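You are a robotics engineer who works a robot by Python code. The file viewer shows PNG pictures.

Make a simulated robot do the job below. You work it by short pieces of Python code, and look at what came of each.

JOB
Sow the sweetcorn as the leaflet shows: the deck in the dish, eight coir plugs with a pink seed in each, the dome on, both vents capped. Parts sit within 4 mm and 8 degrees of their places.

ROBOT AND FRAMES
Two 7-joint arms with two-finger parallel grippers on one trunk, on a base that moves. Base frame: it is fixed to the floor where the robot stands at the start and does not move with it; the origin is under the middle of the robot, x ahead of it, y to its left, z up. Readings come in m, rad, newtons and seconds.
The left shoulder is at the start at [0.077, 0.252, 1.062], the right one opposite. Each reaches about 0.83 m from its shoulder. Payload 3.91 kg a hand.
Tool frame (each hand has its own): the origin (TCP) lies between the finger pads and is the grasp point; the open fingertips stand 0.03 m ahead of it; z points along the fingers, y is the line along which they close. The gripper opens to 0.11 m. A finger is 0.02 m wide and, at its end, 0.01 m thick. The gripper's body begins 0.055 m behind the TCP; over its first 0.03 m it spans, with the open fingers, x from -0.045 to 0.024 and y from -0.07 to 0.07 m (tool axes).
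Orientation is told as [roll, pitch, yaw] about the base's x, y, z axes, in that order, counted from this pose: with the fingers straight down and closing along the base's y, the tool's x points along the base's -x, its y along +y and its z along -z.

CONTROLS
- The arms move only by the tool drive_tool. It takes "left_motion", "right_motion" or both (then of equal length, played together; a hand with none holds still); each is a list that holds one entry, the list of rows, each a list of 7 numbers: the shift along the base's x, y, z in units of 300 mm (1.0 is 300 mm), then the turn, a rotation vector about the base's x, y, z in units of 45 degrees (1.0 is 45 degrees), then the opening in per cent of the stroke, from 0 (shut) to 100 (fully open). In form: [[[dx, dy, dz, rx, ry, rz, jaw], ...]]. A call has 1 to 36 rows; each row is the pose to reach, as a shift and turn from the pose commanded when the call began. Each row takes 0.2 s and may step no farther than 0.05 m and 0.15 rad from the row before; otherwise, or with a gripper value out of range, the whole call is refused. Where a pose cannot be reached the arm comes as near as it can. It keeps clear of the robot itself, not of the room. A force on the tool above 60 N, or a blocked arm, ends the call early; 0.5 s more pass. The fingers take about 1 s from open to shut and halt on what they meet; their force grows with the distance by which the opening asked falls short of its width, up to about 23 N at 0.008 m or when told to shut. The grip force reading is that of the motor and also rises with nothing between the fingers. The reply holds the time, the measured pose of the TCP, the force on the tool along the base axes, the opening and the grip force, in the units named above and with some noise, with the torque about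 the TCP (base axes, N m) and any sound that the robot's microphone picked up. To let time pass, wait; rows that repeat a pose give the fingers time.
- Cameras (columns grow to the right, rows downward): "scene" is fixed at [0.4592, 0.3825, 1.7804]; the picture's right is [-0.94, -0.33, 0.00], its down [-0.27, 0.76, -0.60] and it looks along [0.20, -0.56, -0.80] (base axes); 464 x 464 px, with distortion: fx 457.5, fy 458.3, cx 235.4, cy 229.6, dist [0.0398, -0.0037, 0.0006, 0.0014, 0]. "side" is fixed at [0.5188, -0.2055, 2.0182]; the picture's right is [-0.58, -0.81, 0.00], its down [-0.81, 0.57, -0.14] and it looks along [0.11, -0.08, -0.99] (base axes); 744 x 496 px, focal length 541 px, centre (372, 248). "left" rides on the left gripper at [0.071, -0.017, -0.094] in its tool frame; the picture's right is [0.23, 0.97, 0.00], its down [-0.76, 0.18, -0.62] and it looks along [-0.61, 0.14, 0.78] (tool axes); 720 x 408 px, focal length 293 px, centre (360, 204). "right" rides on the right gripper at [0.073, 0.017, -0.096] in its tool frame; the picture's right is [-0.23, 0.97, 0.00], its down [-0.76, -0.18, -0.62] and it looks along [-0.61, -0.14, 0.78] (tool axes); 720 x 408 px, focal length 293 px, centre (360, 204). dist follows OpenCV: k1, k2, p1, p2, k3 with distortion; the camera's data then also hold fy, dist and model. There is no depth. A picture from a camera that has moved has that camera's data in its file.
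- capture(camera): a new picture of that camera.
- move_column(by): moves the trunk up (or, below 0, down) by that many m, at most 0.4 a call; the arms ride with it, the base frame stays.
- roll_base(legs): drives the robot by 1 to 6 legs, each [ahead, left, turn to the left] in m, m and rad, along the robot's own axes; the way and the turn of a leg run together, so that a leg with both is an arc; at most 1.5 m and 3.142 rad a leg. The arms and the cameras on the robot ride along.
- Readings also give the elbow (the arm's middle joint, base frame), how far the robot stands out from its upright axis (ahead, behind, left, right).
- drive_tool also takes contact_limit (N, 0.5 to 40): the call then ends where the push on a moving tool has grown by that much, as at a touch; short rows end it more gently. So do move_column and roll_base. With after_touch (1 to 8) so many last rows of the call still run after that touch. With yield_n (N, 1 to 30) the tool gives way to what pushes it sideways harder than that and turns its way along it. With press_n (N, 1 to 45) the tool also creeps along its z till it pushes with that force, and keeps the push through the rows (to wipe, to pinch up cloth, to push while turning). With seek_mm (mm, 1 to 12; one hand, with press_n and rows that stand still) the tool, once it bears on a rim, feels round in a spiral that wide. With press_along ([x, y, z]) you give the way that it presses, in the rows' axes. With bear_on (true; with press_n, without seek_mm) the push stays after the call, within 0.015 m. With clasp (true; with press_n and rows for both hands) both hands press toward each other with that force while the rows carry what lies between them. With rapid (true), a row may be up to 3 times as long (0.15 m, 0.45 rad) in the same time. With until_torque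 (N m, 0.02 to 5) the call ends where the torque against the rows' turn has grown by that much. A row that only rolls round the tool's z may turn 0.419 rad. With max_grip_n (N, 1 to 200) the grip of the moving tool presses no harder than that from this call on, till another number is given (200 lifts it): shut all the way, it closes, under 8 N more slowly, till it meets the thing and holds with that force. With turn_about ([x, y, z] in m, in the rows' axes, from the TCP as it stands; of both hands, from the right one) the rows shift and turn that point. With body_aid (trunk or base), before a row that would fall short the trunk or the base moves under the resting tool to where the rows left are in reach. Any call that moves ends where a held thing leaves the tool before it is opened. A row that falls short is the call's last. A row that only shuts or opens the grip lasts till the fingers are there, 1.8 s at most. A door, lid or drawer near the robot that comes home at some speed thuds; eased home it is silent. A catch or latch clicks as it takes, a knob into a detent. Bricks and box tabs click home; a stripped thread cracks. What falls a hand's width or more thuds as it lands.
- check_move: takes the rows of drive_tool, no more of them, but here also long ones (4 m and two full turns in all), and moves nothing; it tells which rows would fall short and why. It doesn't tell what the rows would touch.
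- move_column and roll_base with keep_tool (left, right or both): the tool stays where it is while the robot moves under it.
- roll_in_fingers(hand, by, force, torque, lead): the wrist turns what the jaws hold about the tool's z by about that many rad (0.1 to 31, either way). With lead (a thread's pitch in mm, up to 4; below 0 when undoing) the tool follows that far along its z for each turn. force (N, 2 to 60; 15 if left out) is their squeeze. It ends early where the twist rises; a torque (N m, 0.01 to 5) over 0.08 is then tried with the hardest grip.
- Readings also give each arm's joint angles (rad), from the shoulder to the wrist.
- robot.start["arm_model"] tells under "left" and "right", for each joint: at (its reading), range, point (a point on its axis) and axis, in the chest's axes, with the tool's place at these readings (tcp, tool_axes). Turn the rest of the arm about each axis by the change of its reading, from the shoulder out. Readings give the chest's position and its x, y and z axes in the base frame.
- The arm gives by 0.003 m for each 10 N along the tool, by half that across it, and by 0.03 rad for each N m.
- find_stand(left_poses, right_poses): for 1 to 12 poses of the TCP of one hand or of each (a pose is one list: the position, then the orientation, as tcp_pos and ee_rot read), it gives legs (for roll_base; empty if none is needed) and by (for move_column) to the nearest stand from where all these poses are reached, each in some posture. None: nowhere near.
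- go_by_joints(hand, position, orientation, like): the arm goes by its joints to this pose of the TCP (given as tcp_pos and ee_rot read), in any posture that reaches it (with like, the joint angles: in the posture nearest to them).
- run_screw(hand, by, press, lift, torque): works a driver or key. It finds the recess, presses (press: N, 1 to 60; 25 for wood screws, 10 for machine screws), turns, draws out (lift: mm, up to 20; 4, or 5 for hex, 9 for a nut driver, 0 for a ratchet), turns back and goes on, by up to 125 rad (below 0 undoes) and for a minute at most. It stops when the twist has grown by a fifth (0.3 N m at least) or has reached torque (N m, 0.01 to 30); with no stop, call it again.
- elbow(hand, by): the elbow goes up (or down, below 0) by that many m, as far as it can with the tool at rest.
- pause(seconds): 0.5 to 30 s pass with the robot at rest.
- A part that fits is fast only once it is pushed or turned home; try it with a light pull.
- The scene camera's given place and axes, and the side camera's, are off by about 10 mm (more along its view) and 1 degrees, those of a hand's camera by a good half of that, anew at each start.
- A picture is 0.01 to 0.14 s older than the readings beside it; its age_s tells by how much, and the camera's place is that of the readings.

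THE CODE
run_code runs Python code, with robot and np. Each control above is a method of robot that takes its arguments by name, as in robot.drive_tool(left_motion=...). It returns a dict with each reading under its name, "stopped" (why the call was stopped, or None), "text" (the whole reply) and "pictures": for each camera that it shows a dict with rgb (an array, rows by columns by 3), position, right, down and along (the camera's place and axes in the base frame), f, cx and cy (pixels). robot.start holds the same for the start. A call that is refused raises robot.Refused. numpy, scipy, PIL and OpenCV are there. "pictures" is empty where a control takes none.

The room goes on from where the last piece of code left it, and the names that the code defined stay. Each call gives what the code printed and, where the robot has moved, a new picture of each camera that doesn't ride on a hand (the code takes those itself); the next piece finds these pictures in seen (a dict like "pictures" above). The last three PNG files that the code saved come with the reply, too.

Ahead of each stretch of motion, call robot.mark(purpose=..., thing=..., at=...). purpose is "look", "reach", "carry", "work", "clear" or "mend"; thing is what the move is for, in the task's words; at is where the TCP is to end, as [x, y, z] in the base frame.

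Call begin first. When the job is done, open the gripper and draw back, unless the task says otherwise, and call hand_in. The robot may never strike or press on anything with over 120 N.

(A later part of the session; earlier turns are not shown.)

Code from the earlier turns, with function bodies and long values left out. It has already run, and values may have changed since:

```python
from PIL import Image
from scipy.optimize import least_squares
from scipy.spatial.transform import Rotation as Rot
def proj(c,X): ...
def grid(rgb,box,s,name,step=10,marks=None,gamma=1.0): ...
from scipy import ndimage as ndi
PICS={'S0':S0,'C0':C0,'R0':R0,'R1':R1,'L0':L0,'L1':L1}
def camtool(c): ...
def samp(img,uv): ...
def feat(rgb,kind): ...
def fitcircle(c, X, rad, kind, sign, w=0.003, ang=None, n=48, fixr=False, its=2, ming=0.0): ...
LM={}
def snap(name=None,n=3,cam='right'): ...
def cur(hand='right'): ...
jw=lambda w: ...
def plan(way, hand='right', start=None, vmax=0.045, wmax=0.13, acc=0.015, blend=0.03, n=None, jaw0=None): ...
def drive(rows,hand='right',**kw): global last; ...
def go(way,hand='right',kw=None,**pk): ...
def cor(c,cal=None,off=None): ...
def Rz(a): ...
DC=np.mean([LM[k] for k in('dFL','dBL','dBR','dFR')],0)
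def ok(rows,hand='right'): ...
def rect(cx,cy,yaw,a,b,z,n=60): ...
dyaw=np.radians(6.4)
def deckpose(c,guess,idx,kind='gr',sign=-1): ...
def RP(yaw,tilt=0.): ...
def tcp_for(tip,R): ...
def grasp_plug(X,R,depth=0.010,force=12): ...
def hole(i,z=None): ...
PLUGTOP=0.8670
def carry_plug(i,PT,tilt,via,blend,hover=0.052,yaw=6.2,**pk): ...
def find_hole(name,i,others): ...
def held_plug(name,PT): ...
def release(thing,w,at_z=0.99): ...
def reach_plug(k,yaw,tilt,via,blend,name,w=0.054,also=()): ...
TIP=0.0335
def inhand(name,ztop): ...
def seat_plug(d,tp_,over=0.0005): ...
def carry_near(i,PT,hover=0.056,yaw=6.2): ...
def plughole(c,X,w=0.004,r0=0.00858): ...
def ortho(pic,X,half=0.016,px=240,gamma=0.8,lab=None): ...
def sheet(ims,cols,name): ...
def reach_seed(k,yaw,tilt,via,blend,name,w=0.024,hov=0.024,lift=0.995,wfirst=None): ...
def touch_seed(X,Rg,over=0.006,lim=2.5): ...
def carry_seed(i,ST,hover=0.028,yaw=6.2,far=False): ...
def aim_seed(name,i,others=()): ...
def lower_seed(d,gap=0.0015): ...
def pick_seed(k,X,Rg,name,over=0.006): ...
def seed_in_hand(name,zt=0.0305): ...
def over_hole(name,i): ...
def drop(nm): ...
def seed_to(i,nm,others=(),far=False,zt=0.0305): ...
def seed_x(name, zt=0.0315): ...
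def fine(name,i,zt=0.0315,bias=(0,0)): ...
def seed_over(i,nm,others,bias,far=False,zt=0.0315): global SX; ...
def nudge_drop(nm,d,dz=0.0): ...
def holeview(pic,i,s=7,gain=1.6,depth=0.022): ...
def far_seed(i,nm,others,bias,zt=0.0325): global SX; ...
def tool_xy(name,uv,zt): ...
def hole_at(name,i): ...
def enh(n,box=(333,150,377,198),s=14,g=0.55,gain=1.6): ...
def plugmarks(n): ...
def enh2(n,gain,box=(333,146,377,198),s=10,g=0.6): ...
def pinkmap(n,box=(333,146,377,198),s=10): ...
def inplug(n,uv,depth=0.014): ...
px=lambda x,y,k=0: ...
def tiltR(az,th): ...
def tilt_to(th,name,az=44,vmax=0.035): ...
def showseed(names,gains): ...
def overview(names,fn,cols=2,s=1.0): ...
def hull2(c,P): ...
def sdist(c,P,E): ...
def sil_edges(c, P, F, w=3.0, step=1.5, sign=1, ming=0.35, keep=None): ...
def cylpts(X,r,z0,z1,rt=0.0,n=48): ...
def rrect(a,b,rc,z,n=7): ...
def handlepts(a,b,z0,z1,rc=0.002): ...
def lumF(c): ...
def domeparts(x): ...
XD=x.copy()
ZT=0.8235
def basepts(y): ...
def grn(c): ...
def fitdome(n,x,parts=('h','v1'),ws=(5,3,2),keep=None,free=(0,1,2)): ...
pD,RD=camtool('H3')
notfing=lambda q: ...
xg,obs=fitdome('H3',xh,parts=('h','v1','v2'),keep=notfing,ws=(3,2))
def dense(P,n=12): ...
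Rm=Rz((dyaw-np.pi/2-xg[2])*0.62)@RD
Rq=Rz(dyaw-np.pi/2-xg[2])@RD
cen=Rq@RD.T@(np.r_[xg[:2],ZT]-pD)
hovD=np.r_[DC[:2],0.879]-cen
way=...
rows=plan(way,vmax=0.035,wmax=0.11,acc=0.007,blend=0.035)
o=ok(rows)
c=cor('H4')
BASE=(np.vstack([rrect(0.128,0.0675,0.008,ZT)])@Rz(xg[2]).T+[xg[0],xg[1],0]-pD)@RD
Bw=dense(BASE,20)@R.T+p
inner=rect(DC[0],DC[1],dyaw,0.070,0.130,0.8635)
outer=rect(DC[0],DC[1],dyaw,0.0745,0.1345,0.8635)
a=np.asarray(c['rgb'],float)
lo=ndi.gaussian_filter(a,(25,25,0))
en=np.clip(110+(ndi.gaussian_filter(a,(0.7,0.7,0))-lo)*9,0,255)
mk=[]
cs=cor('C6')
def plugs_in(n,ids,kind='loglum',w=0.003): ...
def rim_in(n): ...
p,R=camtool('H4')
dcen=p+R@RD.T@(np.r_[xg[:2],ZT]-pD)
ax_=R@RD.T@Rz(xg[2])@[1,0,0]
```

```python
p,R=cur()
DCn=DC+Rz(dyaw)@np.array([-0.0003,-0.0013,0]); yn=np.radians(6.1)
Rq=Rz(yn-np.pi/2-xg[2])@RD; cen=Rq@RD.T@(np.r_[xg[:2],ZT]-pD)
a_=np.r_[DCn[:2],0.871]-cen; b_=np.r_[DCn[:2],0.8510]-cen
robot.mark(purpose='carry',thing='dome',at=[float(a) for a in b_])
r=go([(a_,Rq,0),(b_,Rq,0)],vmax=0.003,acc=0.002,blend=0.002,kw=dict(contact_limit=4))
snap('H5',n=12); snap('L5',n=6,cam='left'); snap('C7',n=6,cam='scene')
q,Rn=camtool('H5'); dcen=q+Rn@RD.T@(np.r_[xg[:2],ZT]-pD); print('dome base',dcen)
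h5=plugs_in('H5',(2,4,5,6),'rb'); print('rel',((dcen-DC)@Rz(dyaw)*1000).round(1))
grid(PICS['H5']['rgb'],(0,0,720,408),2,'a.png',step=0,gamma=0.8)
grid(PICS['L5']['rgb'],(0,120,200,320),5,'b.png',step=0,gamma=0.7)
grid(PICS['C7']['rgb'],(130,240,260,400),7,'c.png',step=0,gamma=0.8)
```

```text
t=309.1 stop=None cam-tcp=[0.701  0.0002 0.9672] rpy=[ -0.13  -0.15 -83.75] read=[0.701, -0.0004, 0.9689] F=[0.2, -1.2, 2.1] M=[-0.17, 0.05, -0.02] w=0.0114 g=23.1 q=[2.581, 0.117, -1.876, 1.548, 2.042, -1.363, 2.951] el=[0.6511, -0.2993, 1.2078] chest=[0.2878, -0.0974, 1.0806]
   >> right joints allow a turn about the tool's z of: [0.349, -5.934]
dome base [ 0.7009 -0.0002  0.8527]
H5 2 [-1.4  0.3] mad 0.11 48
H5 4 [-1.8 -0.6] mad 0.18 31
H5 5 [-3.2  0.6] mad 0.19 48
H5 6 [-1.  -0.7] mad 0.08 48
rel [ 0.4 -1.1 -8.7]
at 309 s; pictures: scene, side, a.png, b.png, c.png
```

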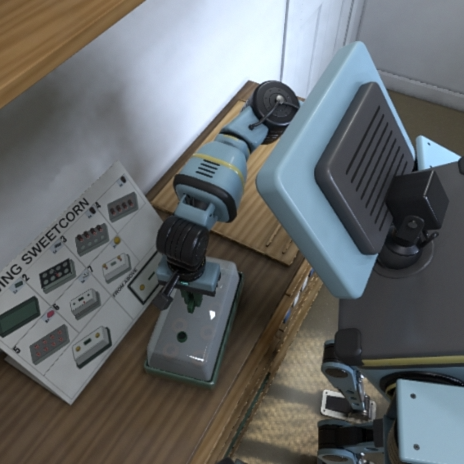

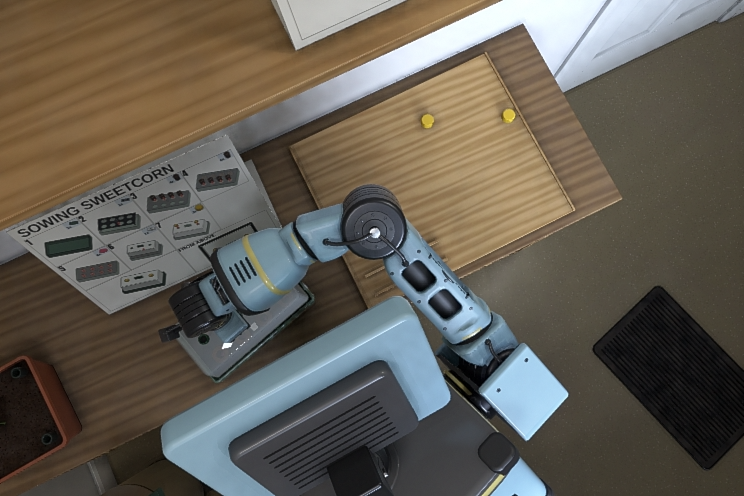

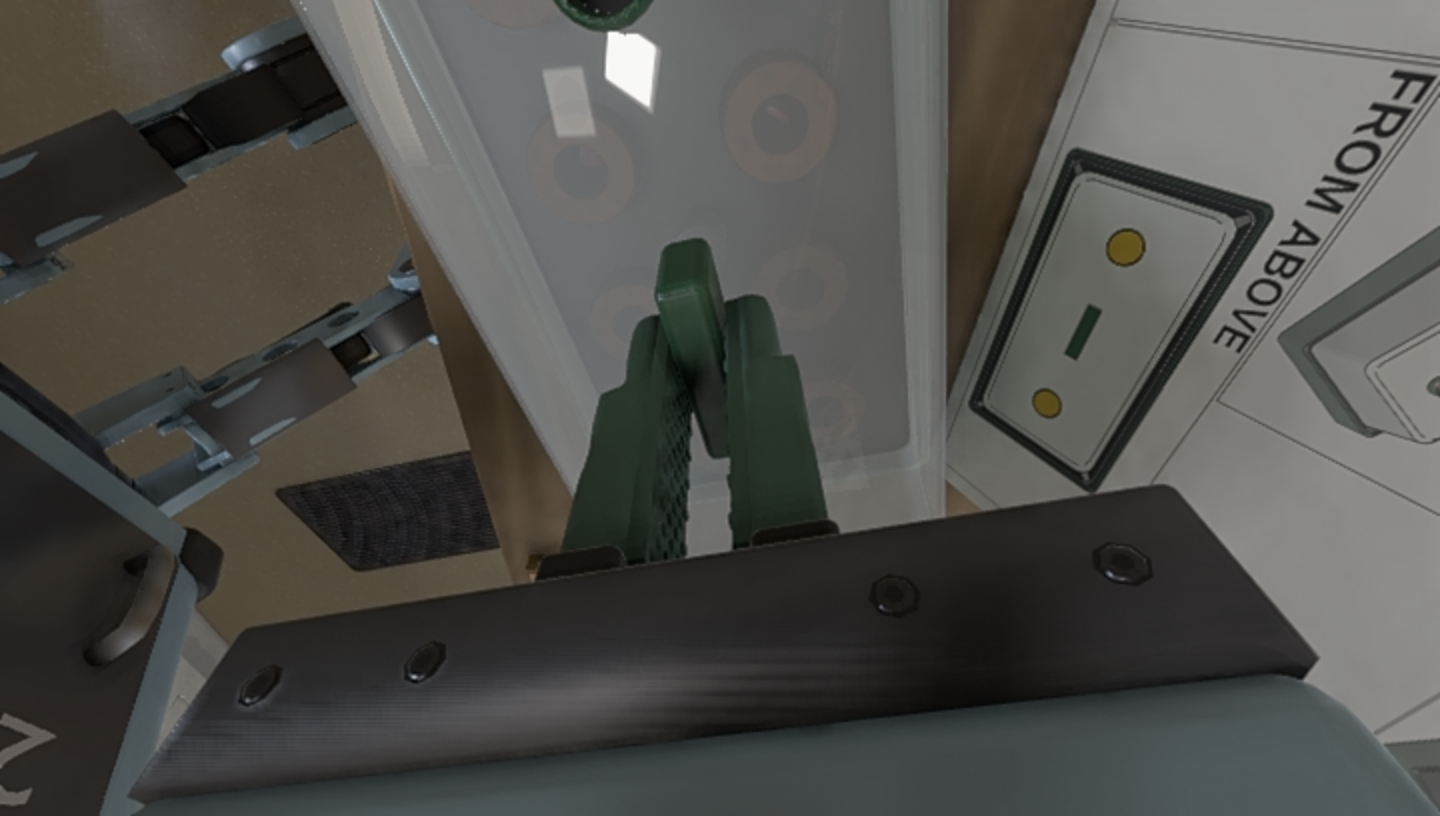

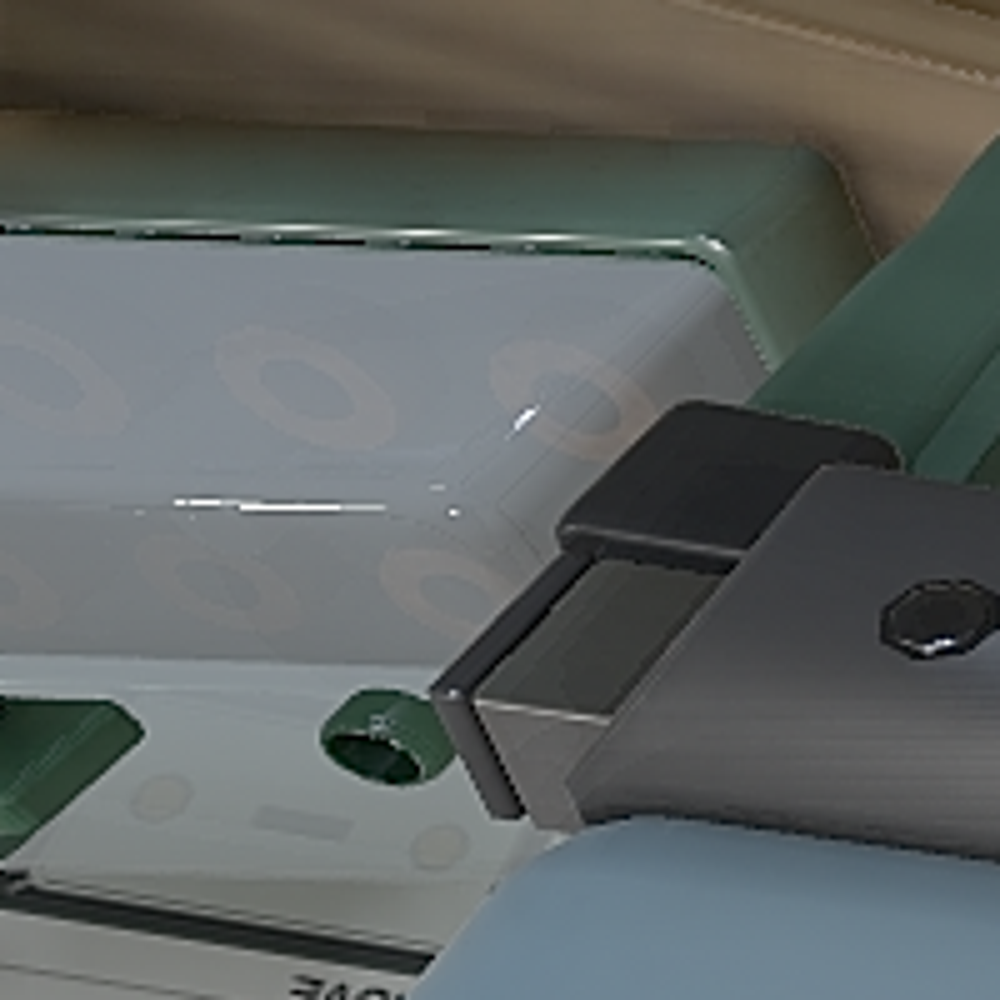

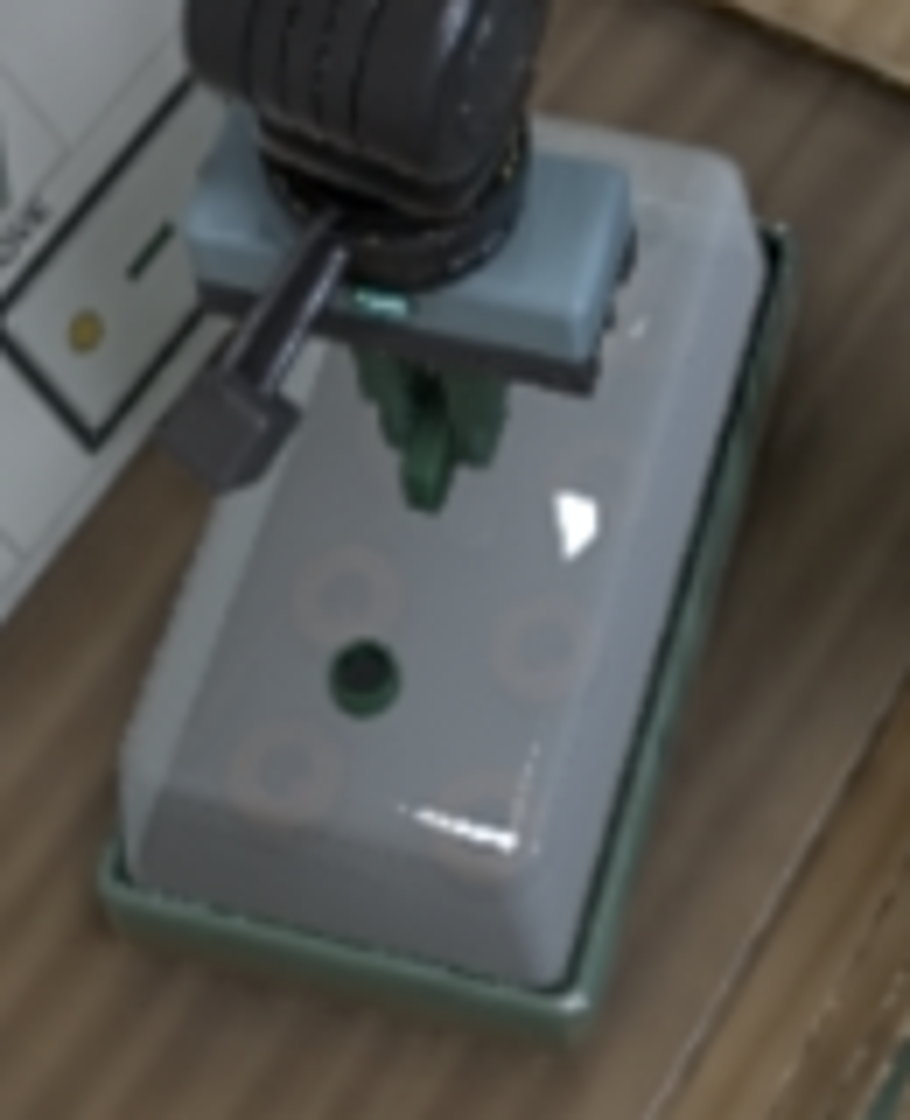

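```python
DOME=dict(c=dcen.copy(),yaw=np.arctan2(*(Rn@RD.T@Rz(xg[2])@[1,0,0])[[1,0]])); print(DOME,np.degrees(DOME['yaw']))
r=release('dome',0.034,at_z=1.01)
snap('H6',n=10)
p,R=cur()
C1=np.array([0.8313,-0.5763,0.8385]); Rc=RP(-84,0)
hc=C1+[0,0,TIP+0.03]
way=[(p+[0,0,0.02],R,jw(0.034)),(p+[0,-0.005,0.055],R,jw(0.036)),(np.array([0.725,-0.2,1.015]),Rc,jw(0.042)),(hc+[-0.005,0.02,0.05],Rc,jw(0.042)),(hc,Rc,jw(0.042))]
rows=plan(way,vmax=0.045,acc=0.011,blend=0.035); o=ok(rows); print(len(rows),o); assert o[0]
robot.mark(purpose='reach',thing='vent cap',at=[float(a) for a in hc])
r=drive(rows)
snap('K1',n=6); snap('S7',n=8,cam='side'); snap('C8',n=8,cam='scene')
grid(PICS['K1']['rgb'],(0,0,720,408),2,'a.png',step=0,gamma=0.9)
grid(PICS['H6']['rgb'],(0,0,720,408),2,'b.png',step=0,gamma=0.8)
```

```text
{'c': array([ 0.7009, -0.0002,  0.8527]), 'yaw': np.float64(-1.4659076830913125)} -83.99032339693319
t=309.6 stop=None cam-tcp=[ 0.7012 -0.0004  0.9657] rpy=[ -0.12  -0.21 -83.63] read=[0.7022, 0.0003, 0.9663] F=[-0.3, 0.0, 0.0] M=[-0.01, -0.03, 0.01] w=0.0343 g=0.0 q=[2.58, 0.117, -1.876, 1.548, 2.04, -1.361, 2.951] el=[0.6518, -0.2983, 1.2064] chest=[0.288, -0.0974, 1.0806]
   >> right joints allow a turn about the tool's z of: [0.349, -5.934]
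19 (True, 'every row is in reach')
t=313.7 stop=None cam-tcp=[ 0.8315 -0.5767  0.904 ] rpy=[ -0.04   0.19 -84.07] read=[0.832, -0.5755, 0.9046] F=[0.5, -0.8, -0.3] M=[-0.01, 0.02, 0.02] w=0.0413 g=0.1 q=[2.452, 1.264, -1.95, 1.36, 1.682, -1.531, 1.724] el=[0.5254, -0.6234, 1.1068] chest=[0.2873, -0.0979, 1.0832]
   >> right joints allow a turn about the tool's z of: [1.222, -4.712]
at 314 s; pictures: scene, side, a.png, b.png
```

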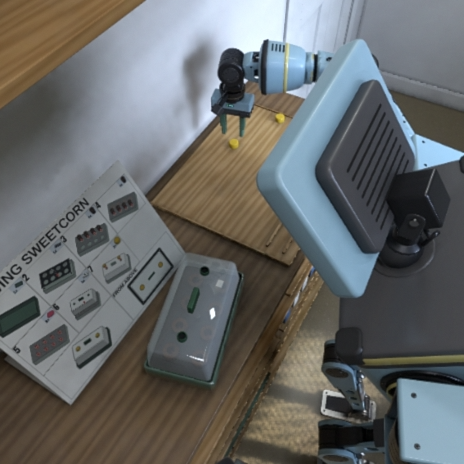

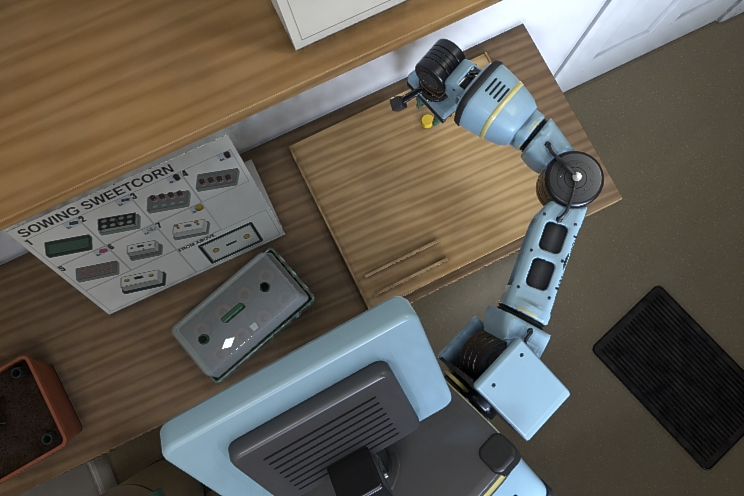

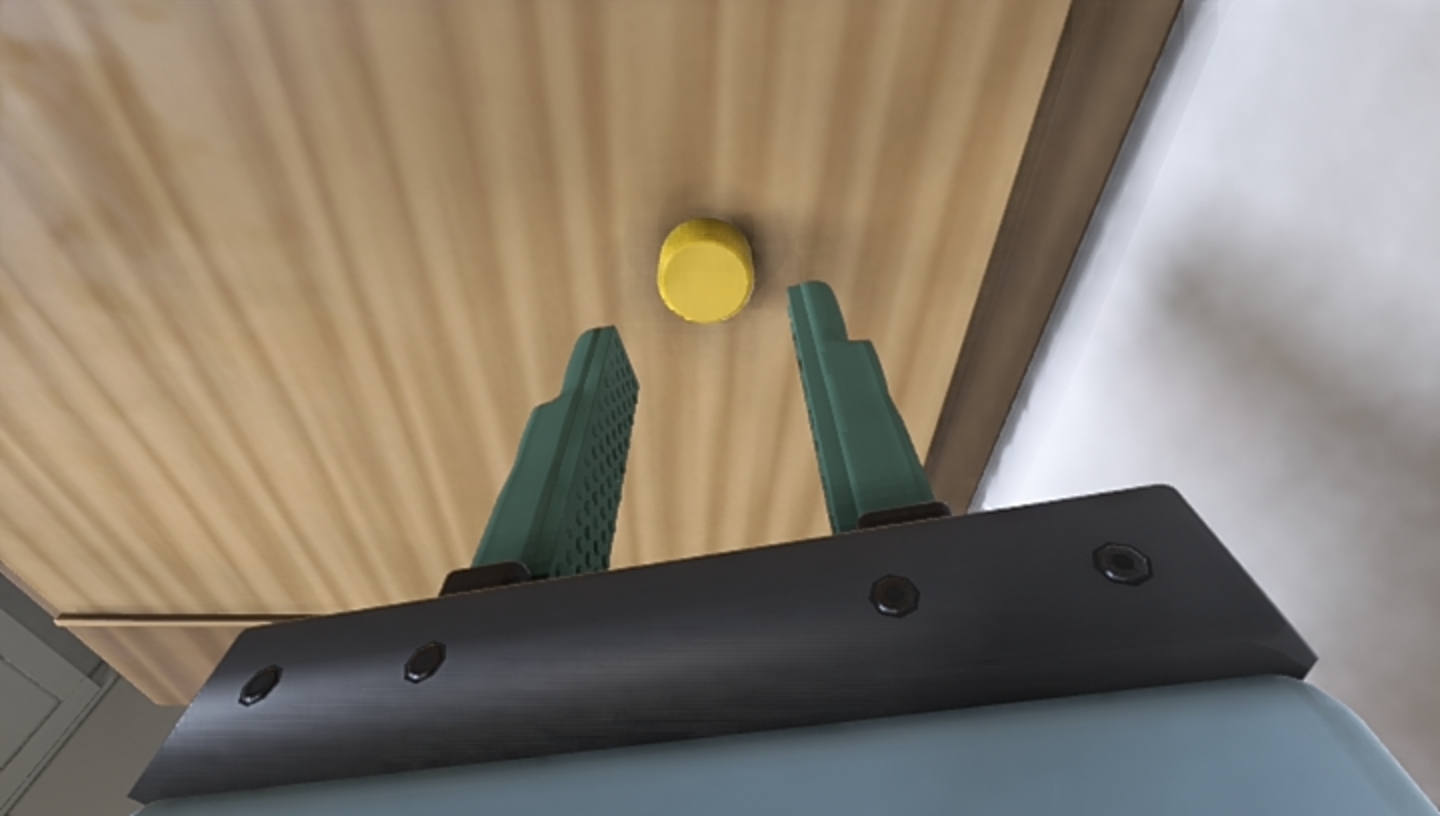

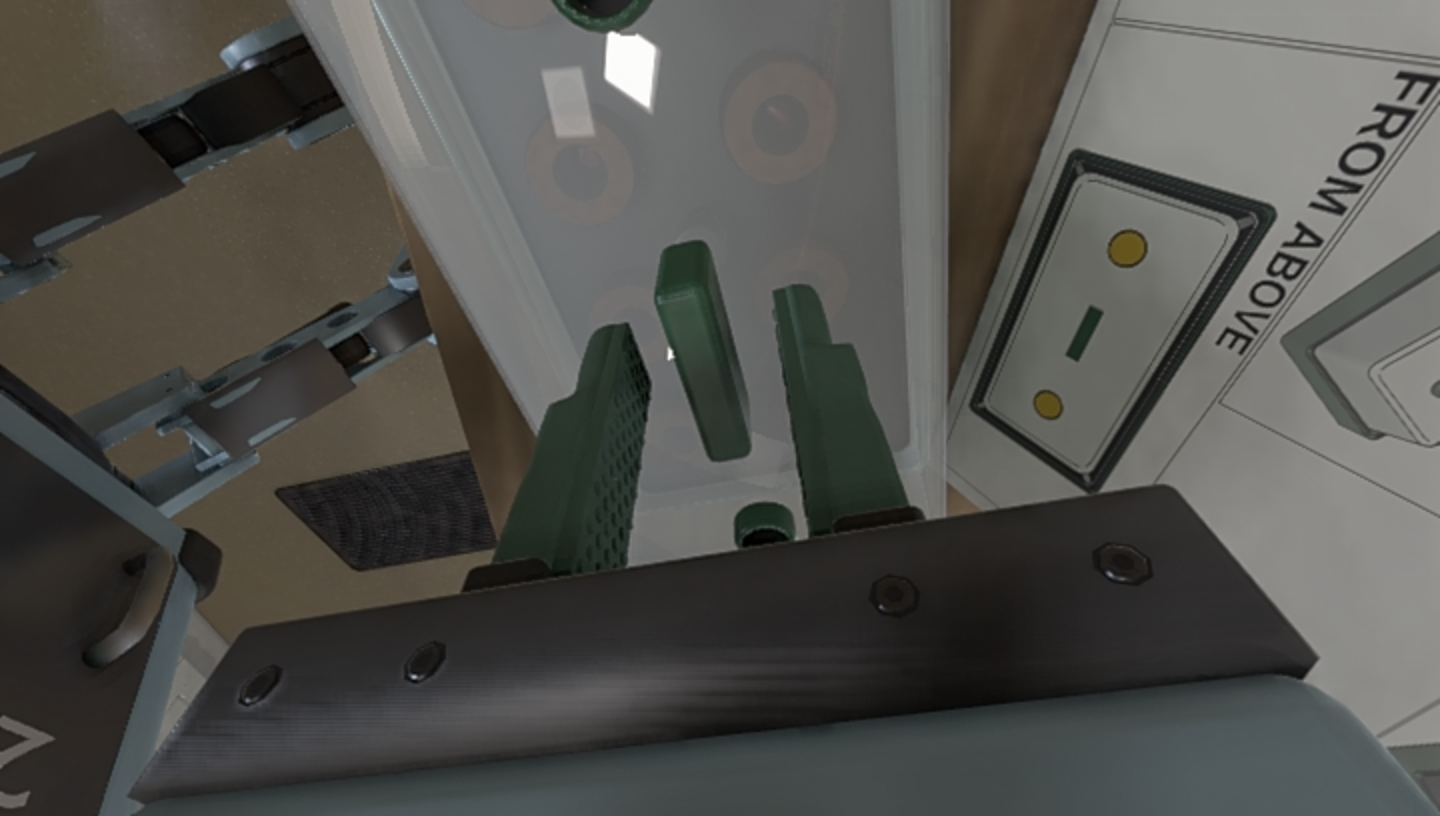

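```python
def yelF(c):
    a=np.asarray(c['rgb'],float); return ndi.gaussian_filter(200*a[...,2]/(a[...,0]+a[...,1]+10),0.5)
def fitcap(n,X,r=0.0135,h=0.014,z0=ZT,free=(0,1,2,3),ws=(5,3,2),keep=None,rt=0.0012):
    c=cor(n); F=yelF(c); x=np.array([X[0],X[1],r,h,z0]); free=list(free); mod=lambda x: cylpts(x,x[2],x[4],x[4]+x[3],rt)
    for w in ws:
        E=sil_edges(c,mod(x),F,w=w,keep=keep,step=1.5)
        def res(u):
            z=x.copy(); z[free]=u; return sdist(c,mod(z),E)
        s=least_squares(res,x[free],loss='cauchy',f_scale=0.4,x_scale=0.001); x[free]=s.x
    print(n,'cap',x[:2].round(4),'r',(x[2]*1000).round(2),'h',(x[3]*1000).round(2),'z0',x[4].round(4),'mad',np.median(np.abs(s.fun)).round(2)); return x,[(E,'red'),(hull2(c,mod(x))[0],'cyan')]
for n in ('A1','A9','F1','H2'): fitcap(n,C1)
fitcap('A9',LM['c2']); fitcap('H1',LM['c2'])
xc,mk=fitcap('K1',C1)
grid(PICS['K1']['rgb'],(315,100,390,175),10,'a.png',step=0,marks=mk)
a=grid(PICS['S7']['rgb'],(160,235,330,395),4.5,None,step=0,gamma=0.7); b=grid(PICS['C8']['rgb'],(130,240,260,400),4.5,None,step=0,gamma=0.7)
im=Image.new('RGB',(a.width+b.width,a.height)); im.paste(a,(0,0)); im.paste(b,(a.width,0)); im.save('b.png')
x6=XD.copy(); x6[:3]=[*DOME['c'][:2],DOME['yaw']]; x6[[3,6,9]]+=0.8525-ZT
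x6,obs=fitdome('H6',x6,parts=('h','v1','v2'),ws=(3,2),keep=lambda q:q[1]<266)
```

```text
A1 cap [ 0.8321 -0.5781] r 14.45 h 15.14 z0 0.8235 mad 0.2
A9 cap [ 0.8328 -0.5764] r 14.48 h 15.77 z0 0.8235 mad 0.24
F1 cap [ 0.8326 -0.5764] r 14.42 h 15.27 z0 0.8235 mad 0.22
H2 cap [ 0.8299 -0.5774] r 14.69 h 13.73 z0 0.8235 mad 0.2
A9 cap [ 0.736  -0.7358] r 14.46 h 15.64 z0 0.8235 mad 0.27
H1 cap [ 0.7336 -0.7325] r 14.56 h 16.14 z0 0.8235 mad 0.12
K1 cap [ 0.8294 -0.5775] r 14.62 h 14.7 z0 0.8235 mad 0.2
H6 dome [ 0.701  -0.0009] -83.77 mad 0.31
at 314 s; pictures: a.png, b.png
```

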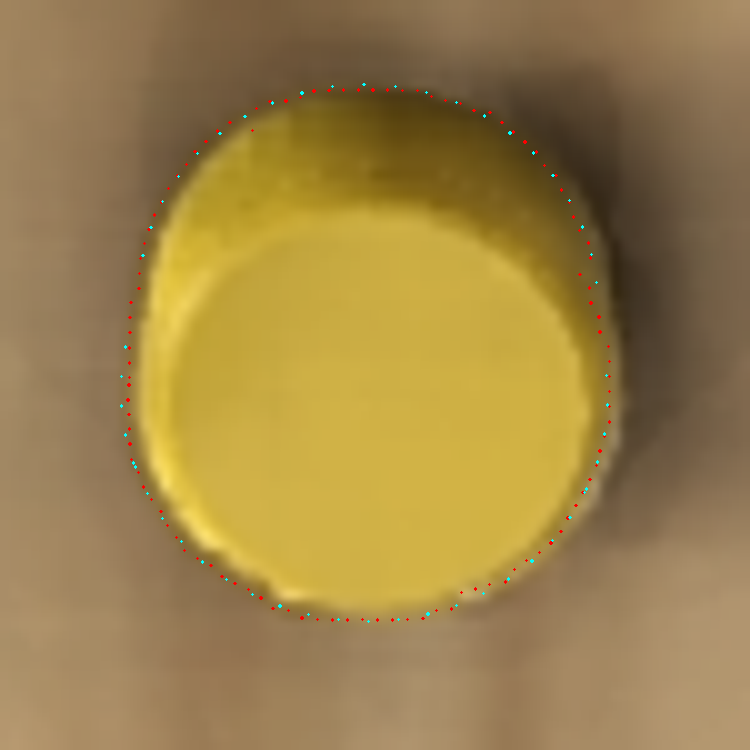

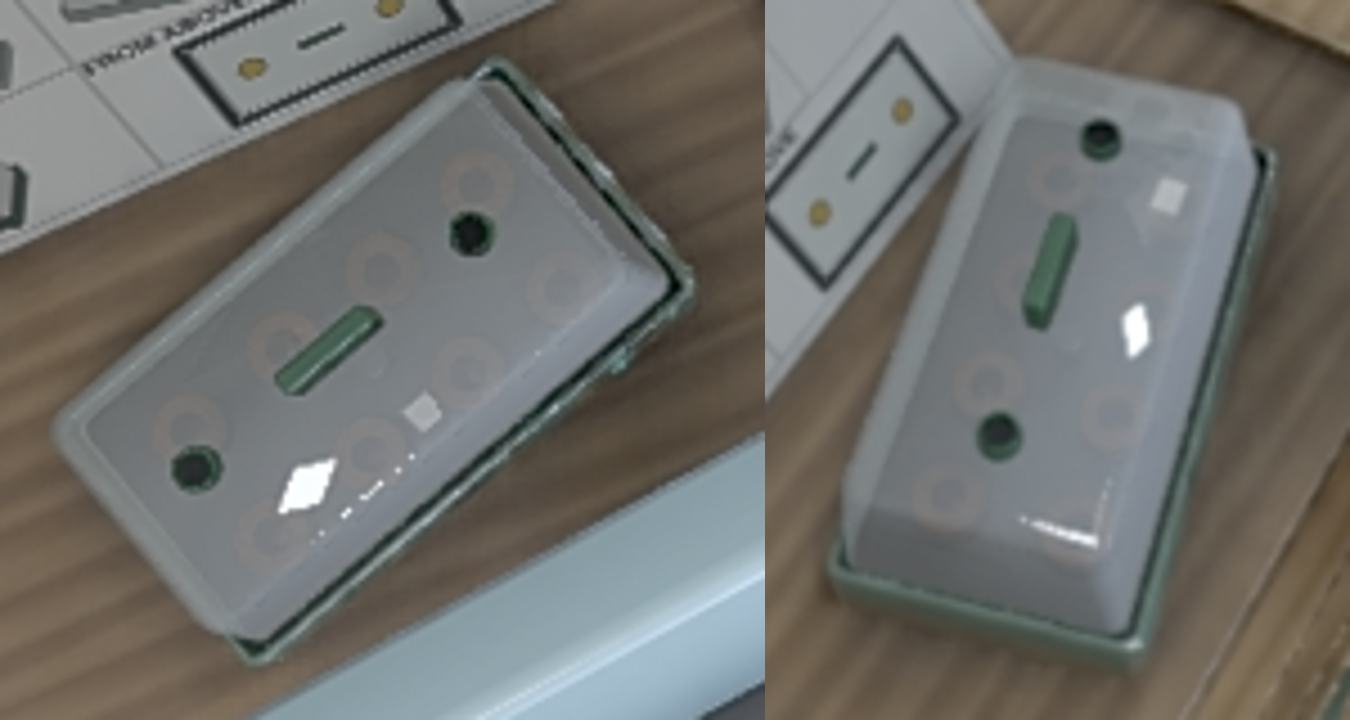

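```python
gc=np.array([0.8300,-0.5776,ZT+0.0042+TIP])
robot.mark(purpose='reach',thing='vent cap',at=[float(a) for a in gc])
rows=plan([(gc,Rc,jw(0.041))],vmax=0.014,acc=0.005); rows+=[rows[-1][:],rows[-1][:6]+[0]]
r=drive(rows,max_grip_n=200)
snap('K2',n=8); pC,RC=camtool('K2')
grid(PICS['K2']['rgb'],(305,120,405,220),8,'a.png',step=10)
```

```text
t=316.0 stop=None cam-tcp=[ 0.83   -0.5782  0.8577] rpy=[ -0.08   0.08 -84.17] read=[0.829, -0.5763, 0.8601] F=[0.4, 0.3, -0.5] M=[-0.04, 0.0, 0.01] w=0.0282 g=22.4 q=[2.431, 1.265, -2.044, 1.368, 1.698, -1.414, 1.723] el=[0.5279, -0.6239, 1.0959] chest=[0.2879, -0.0977, 1.0793]
   >> right joints allow a turn about the tool's z of: [1.222, -4.712]
at 316 s; pictures: scene, side, a.png
```

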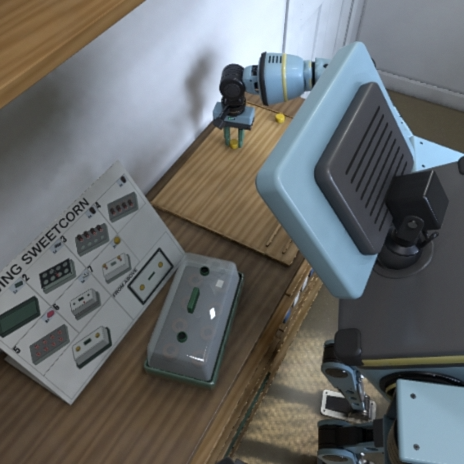

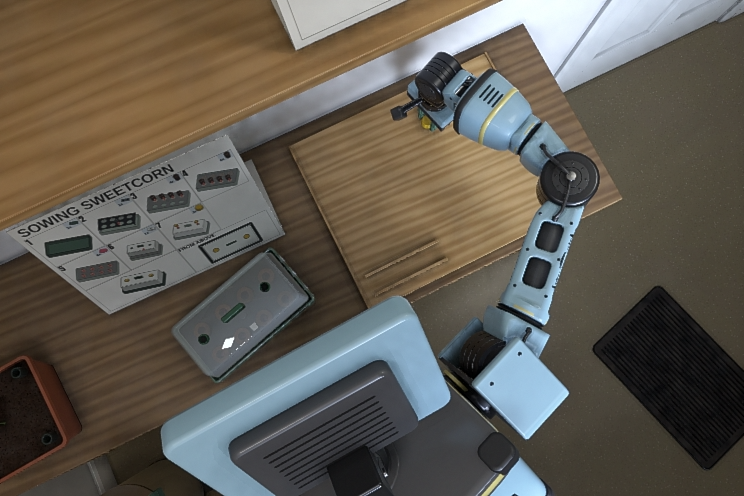

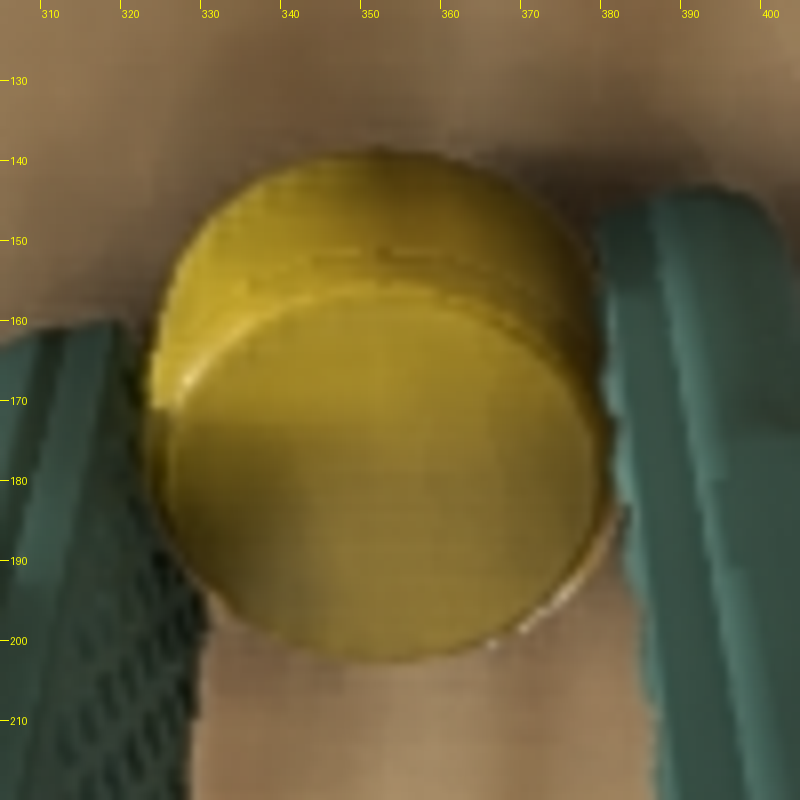

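```python
def blueF(c):
    a=np.asarray(c['rgb'],float); return ndi.gaussian_filter(200*(a[...,2]+4)/(a[...,0]+a[...,1]*0.5+10),0.5)
xk,mk=fitcap('K2',[pC[0],pC[1]],r=0.0143,h=0.015,free=(0,1,2,3),ws=(4,3,2))
print('bottom in tool',(RC.T@(np.r_[xk[:2],ZT]-pC)*1000).round(1))
xk2,mk=fitcap('K2',[pC[0],pC[1]],r=0.0143,h=0.015,free=(0,1,4),ws=(4,3,2))
print('bottom in tool',(RC.T@(np.r_[xk2[:2],xk2[4]]-pC)*1000).round(1))
CB=RC.T@(np.r_[xk2[:2],xk2[4]]-pC)
P=domeparts(x6); VL=P['v2'][:48].mean(0); VR=P['v1'][:48].mean(0); print(VL,VR,x6[9])
VZ=0.9372
Rv=Rc@np.eye(3); CU=RC.T@np.array([0,0,1.])
def cap_pose(Xb,yaw=-84):
    # tool pose that holds the cap upright with its bottom centre at Xb
    R=RP(yaw,0); u=R@CU; R=Rot.from_rotvec(np.cross(u,[0,0,1])).as_matrix()@R; return np.array(Xb)-R@CB,R
hv,Rv=cap_pose([VL[0],VL[1],VZ+0.030],-70)
p,R=cur()
way=[(p+[0,0,0.03],R,0),(np.array([0.80,-0.48,1.0]),R,0),(np.array([0.71,-0.16,1.03]),Rv,0),(hv+[0,-0.02,0.02],Rv,0),(hv,Rv,0)]
rows=plan(way,vmax=0.045,acc=0.011,blend=0.05); o=ok(rows); print(len(rows),o,hv)
for r_ in rows: print((p+np.array(r_[:3])*0.3).round(3),end=' ')
```

```text
K2 cap [ 0.829  -0.5768] r 14.4 h 14.18 z0 0.8235 mad 0.27
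bottom in tool [ 1.5 -0.7 34.2]
K2 cap [ 0.8289 -0.577 ] r 14.3 h 15.0 z0 0.8226 mad 0.31
bottom in tool [ 1.3 -0.8 35.1]
[0.6926 0.0767 0.9282] [ 0.7095 -0.0785  0.9282] 0.9361101742097199
21 (True, 'every row is in reach') [0.6939 0.0757 1.0023]
[ 0.83  -0.577  0.868] [ 0.828 -0.571  0.888] [ 0.823 -0.555  0.914] [ 0.815 -0.528  0.945] [ 0.806 -0.499  0.976] [ 0.796 -0.464  0.997] [ 0.784 -0.424  1.005] [ 0.773 -0.383  1.009] [ 0.761 -0.342  1.013] [ 0.75  -0.301  1.017] [ 0.738 -0.26   1.021] [ 0.726 -0.218  1.025] [ 0.716 -0.177  1.028] [ 0.709 -0.135  1.029] [ 0.705 -0.092  1.028] [ 0.702 -0.05   1.026] [ 0.699 -0.007  1.025] [0.696 0.03  1.022] [0.694 0.056 1.015] [0.694 0.071 1.006] [0.694 0.076 1.002]
at 316 s; pictures: scene, side
```

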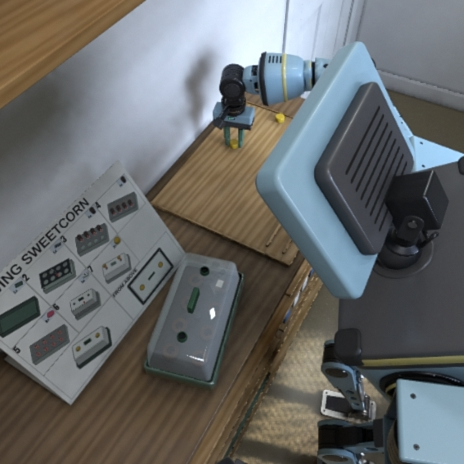

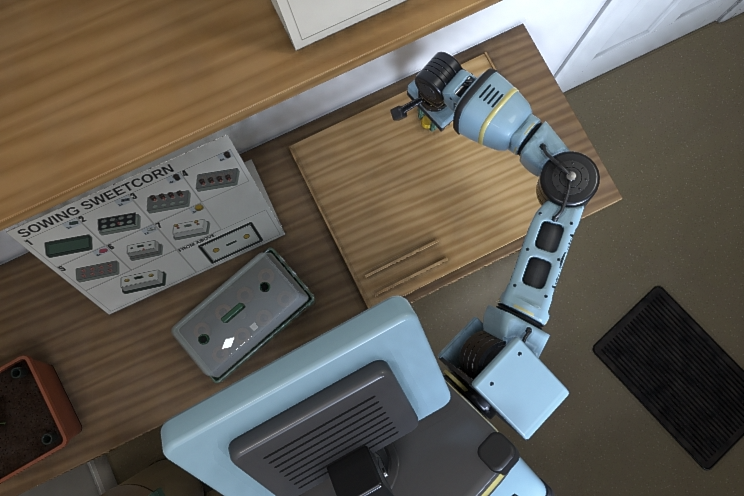

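```python
hv,Rv=cap_pose([VL[0]+0.002,VL[1]-0.008,VZ+0.028],-70)
way=[(p+[0,0,0.03],R,0),(np.array([0.80,-0.48,1.0]),R,0),(np.array([0.712,-0.16,1.025]),Rv,0),(hv+[0.002,-0.025,0.018],Rv,0),(hv,Rv,0)]
rows=plan(way,vmax=0.045,acc=0.010,blend=0.05); o=ok(rows); assert o[0],o[1]
robot.mark(purpose='carry',thing='vent cap',at=[float(a) for a in hv])
r=drive(rows)
snap('K3',n=10)
grid(PICS['K3']['rgb'],(0,0,720,408),2,'a.png',step=0,gamma=0.8)
grid(PICS['K3']['rgb'],(305,100,405,210),8,'b.png',step=10,gamma=0.8)
```

```text
t=320.6 stop=None cam-tcp=[0.6944 0.0693 1.0008] rpy=[ -0.04  -0.04 -69.95] read=[0.6955, 0.0703, 1.0012] F=[-0.7, -0.1, -0.4] M=[-0.01, 0.02, -0.01] w=0.0282 g=23.4 q=[2.546, -0.082, -1.754, 1.26, 2.037, -1.508, 2.691] el=[0.6364, -0.2315, 1.2] chest=[0.2878, -0.0977, 1.0793]
   >> right joints allow a turn about the tool's z of: [0.349, -5.76]
at 321 s; pictures: scene, side, a.png, b.png
```

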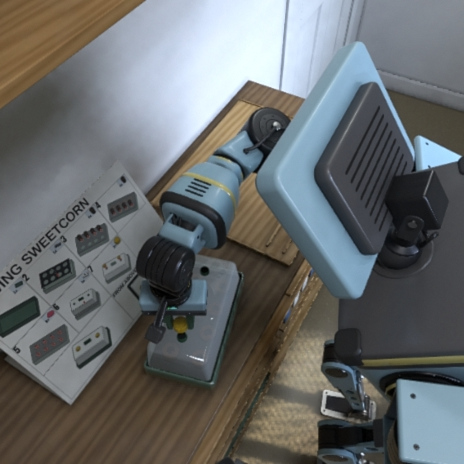

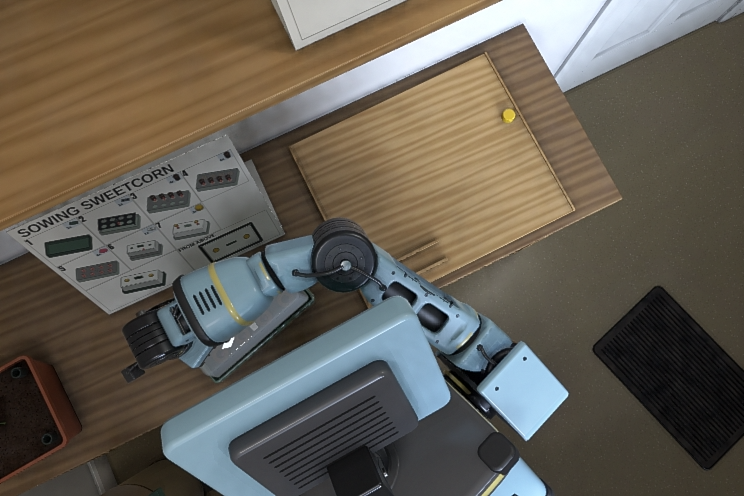

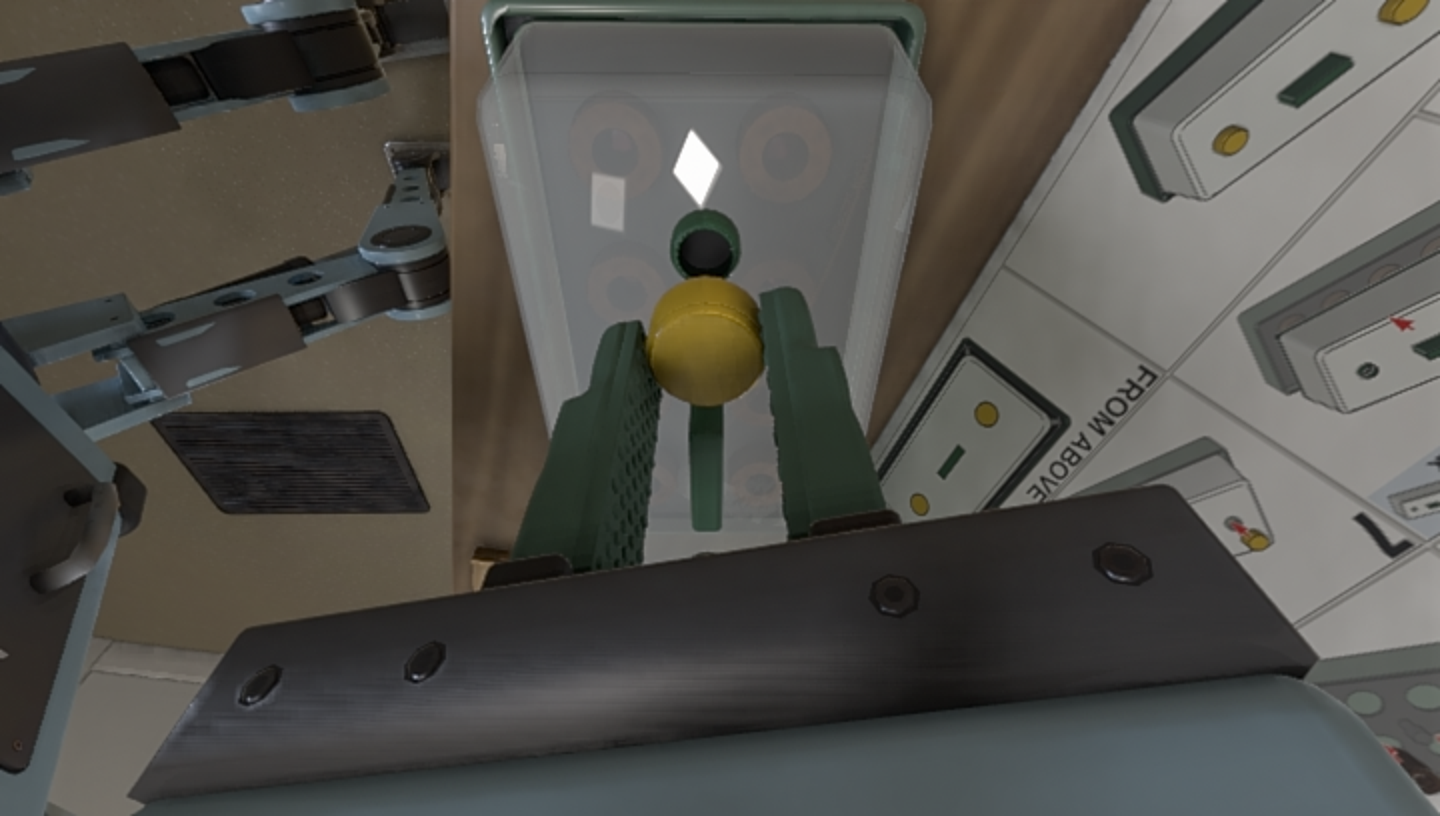

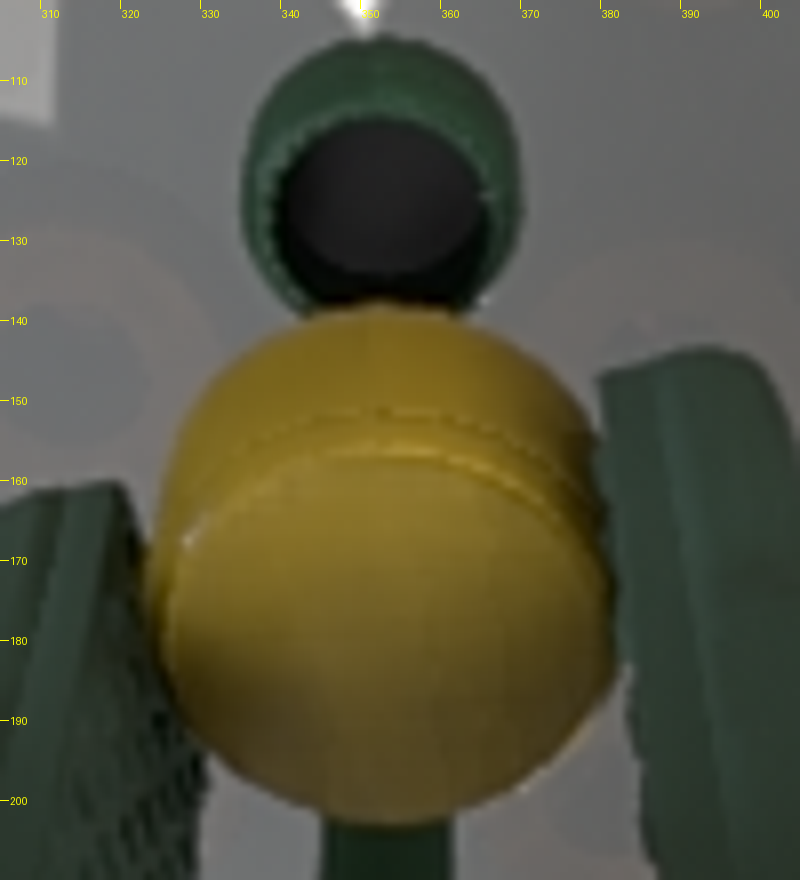

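```python
snap('L6',n=8,cam='left')
def ventpts(x):
    # x: cx,cy,r,z0,h,chamfer
    A=np.linspace(0,2*np.pi,48,endpoint=False); ring=lambda r,z: np.c_[x[0]+r*np.cos(A),x[1]+r*np.sin(A),np.full(48,z)]
    return np.vstack([ring(x[2],x[3]),ring(x[2],x[3]+x[4]-0.002),ring(x[2]-x[5],x[3]+x[4])])
def fitvent(n,X,free=(0,1,2),r=0.0104,z0=0.928,h=0.0095,ch=0.0013,keep=None,ws=(5,3,2)):
    c=cor(n); F=lumF(c); x=np.array([X[0],X[1],r,z0,h,ch]); free=list(free)
    for w in ws:
        E=sil_edges(c,ventpts(x),F,w=w,keep=keep,step=1.2)
        def res(u):
            z=x.copy(); z[free]=u; return sdist(c,ventpts(z),E)
        s=least_squares(res,x[free],loss='cauchy',f_scale=0.3,x_scale=0.001); x[free]=s.x
    print(n,'vent',x[:2].round(4),'r,h,ch',(x[[2,4,5]]*1000).round(2),'z0',x[3].round(4),'mad',np.median(np.abs(s.fun)).round(2)); return x,[(E,'red'),(hull2(c,ventpts(x))[0],'cyan')]
for n,k in (('H1','v1'),('R1','v2'),('R2','v1'),('B9','v2')): fitvent(n,domeparts(XD)[k][:48].mean(0),free=(0,1,2,4),z0=0.899)
xv,mk=fitvent('K3',VL,keep=lambda q:q[1]<137)
xv2,mk=fitvent('K3',VL,keep=lambda q:q[1]<137,free=(0,1,2,4))
c=cor('K3'); p,R=camtool('K3')
f=fitcircle(c,[xv[0],xv[1],0.9375],0.0078,'lum',1,w=0.002,its=3,ang=(-10,200)); print('inner top',f['X'],f['r'],f['mad'])
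cb=p+R@CB; xk3,mk2=fitcap('K3',cb,r=0.0143,h=0.015,z0=cb[2],free=(0,1),ws=(3,2)); print('cap bottom',cb)
grid(c['rgb'],(305,95,405,210),8,'a.png',step=0,gamma=0.8,marks=mk+mk2+[(f['E'],'lime')])
cl=cor('L6'); grid(cl['rgb'],(0,250,130,408),6,'b.png',step=10,gamma=0.7,marks=[(hull2(cl,ventpts(xv))[0],'red'),(hull2(cl,cylpts(cb,0.0143,cb[2],cb[2]+0.015,0.0012))[0],'cyan')])
```

```text
H1 vent [ 0.8349 -0.3605] r,h,ch [10.25  8.13  1.3 ] z0 0.899 mad 0.16
R1 vent [ 0.682  -0.3367] r,h,ch [10.34  8.52  1.3 ] z0 0.899 mad 0.13
R2 vent [ 0.8369 -0.3607] r,h,ch [10.32  8.45  1.3 ] z0 0.899 mad 0.11
B9 vent [ 0.6818 -0.3375] r,h,ch [10.31  8.5   1.3 ] z0 0.899 mad 0.12
K3 vent [0.6925 0.0773] r,h,ch [10.15  9.5   1.3 ] z0 0.928 mad 0.11
K3 vent [0.6925 0.0772] r,h,ch [10.26  8.53  1.3 ] z0 0.928 mad 0.14
inner top [0.6924 0.0774 0.9375] 0.007817113450036843 6.906072228010044e-05
K3 cap [0.6939 0.0697] r 14.3 h 15.0 z0 0.9657 mad 0.68
cap bottom [0.6932 0.0702 0.9657]
at 321 s; pictures: a.png, b.png
```

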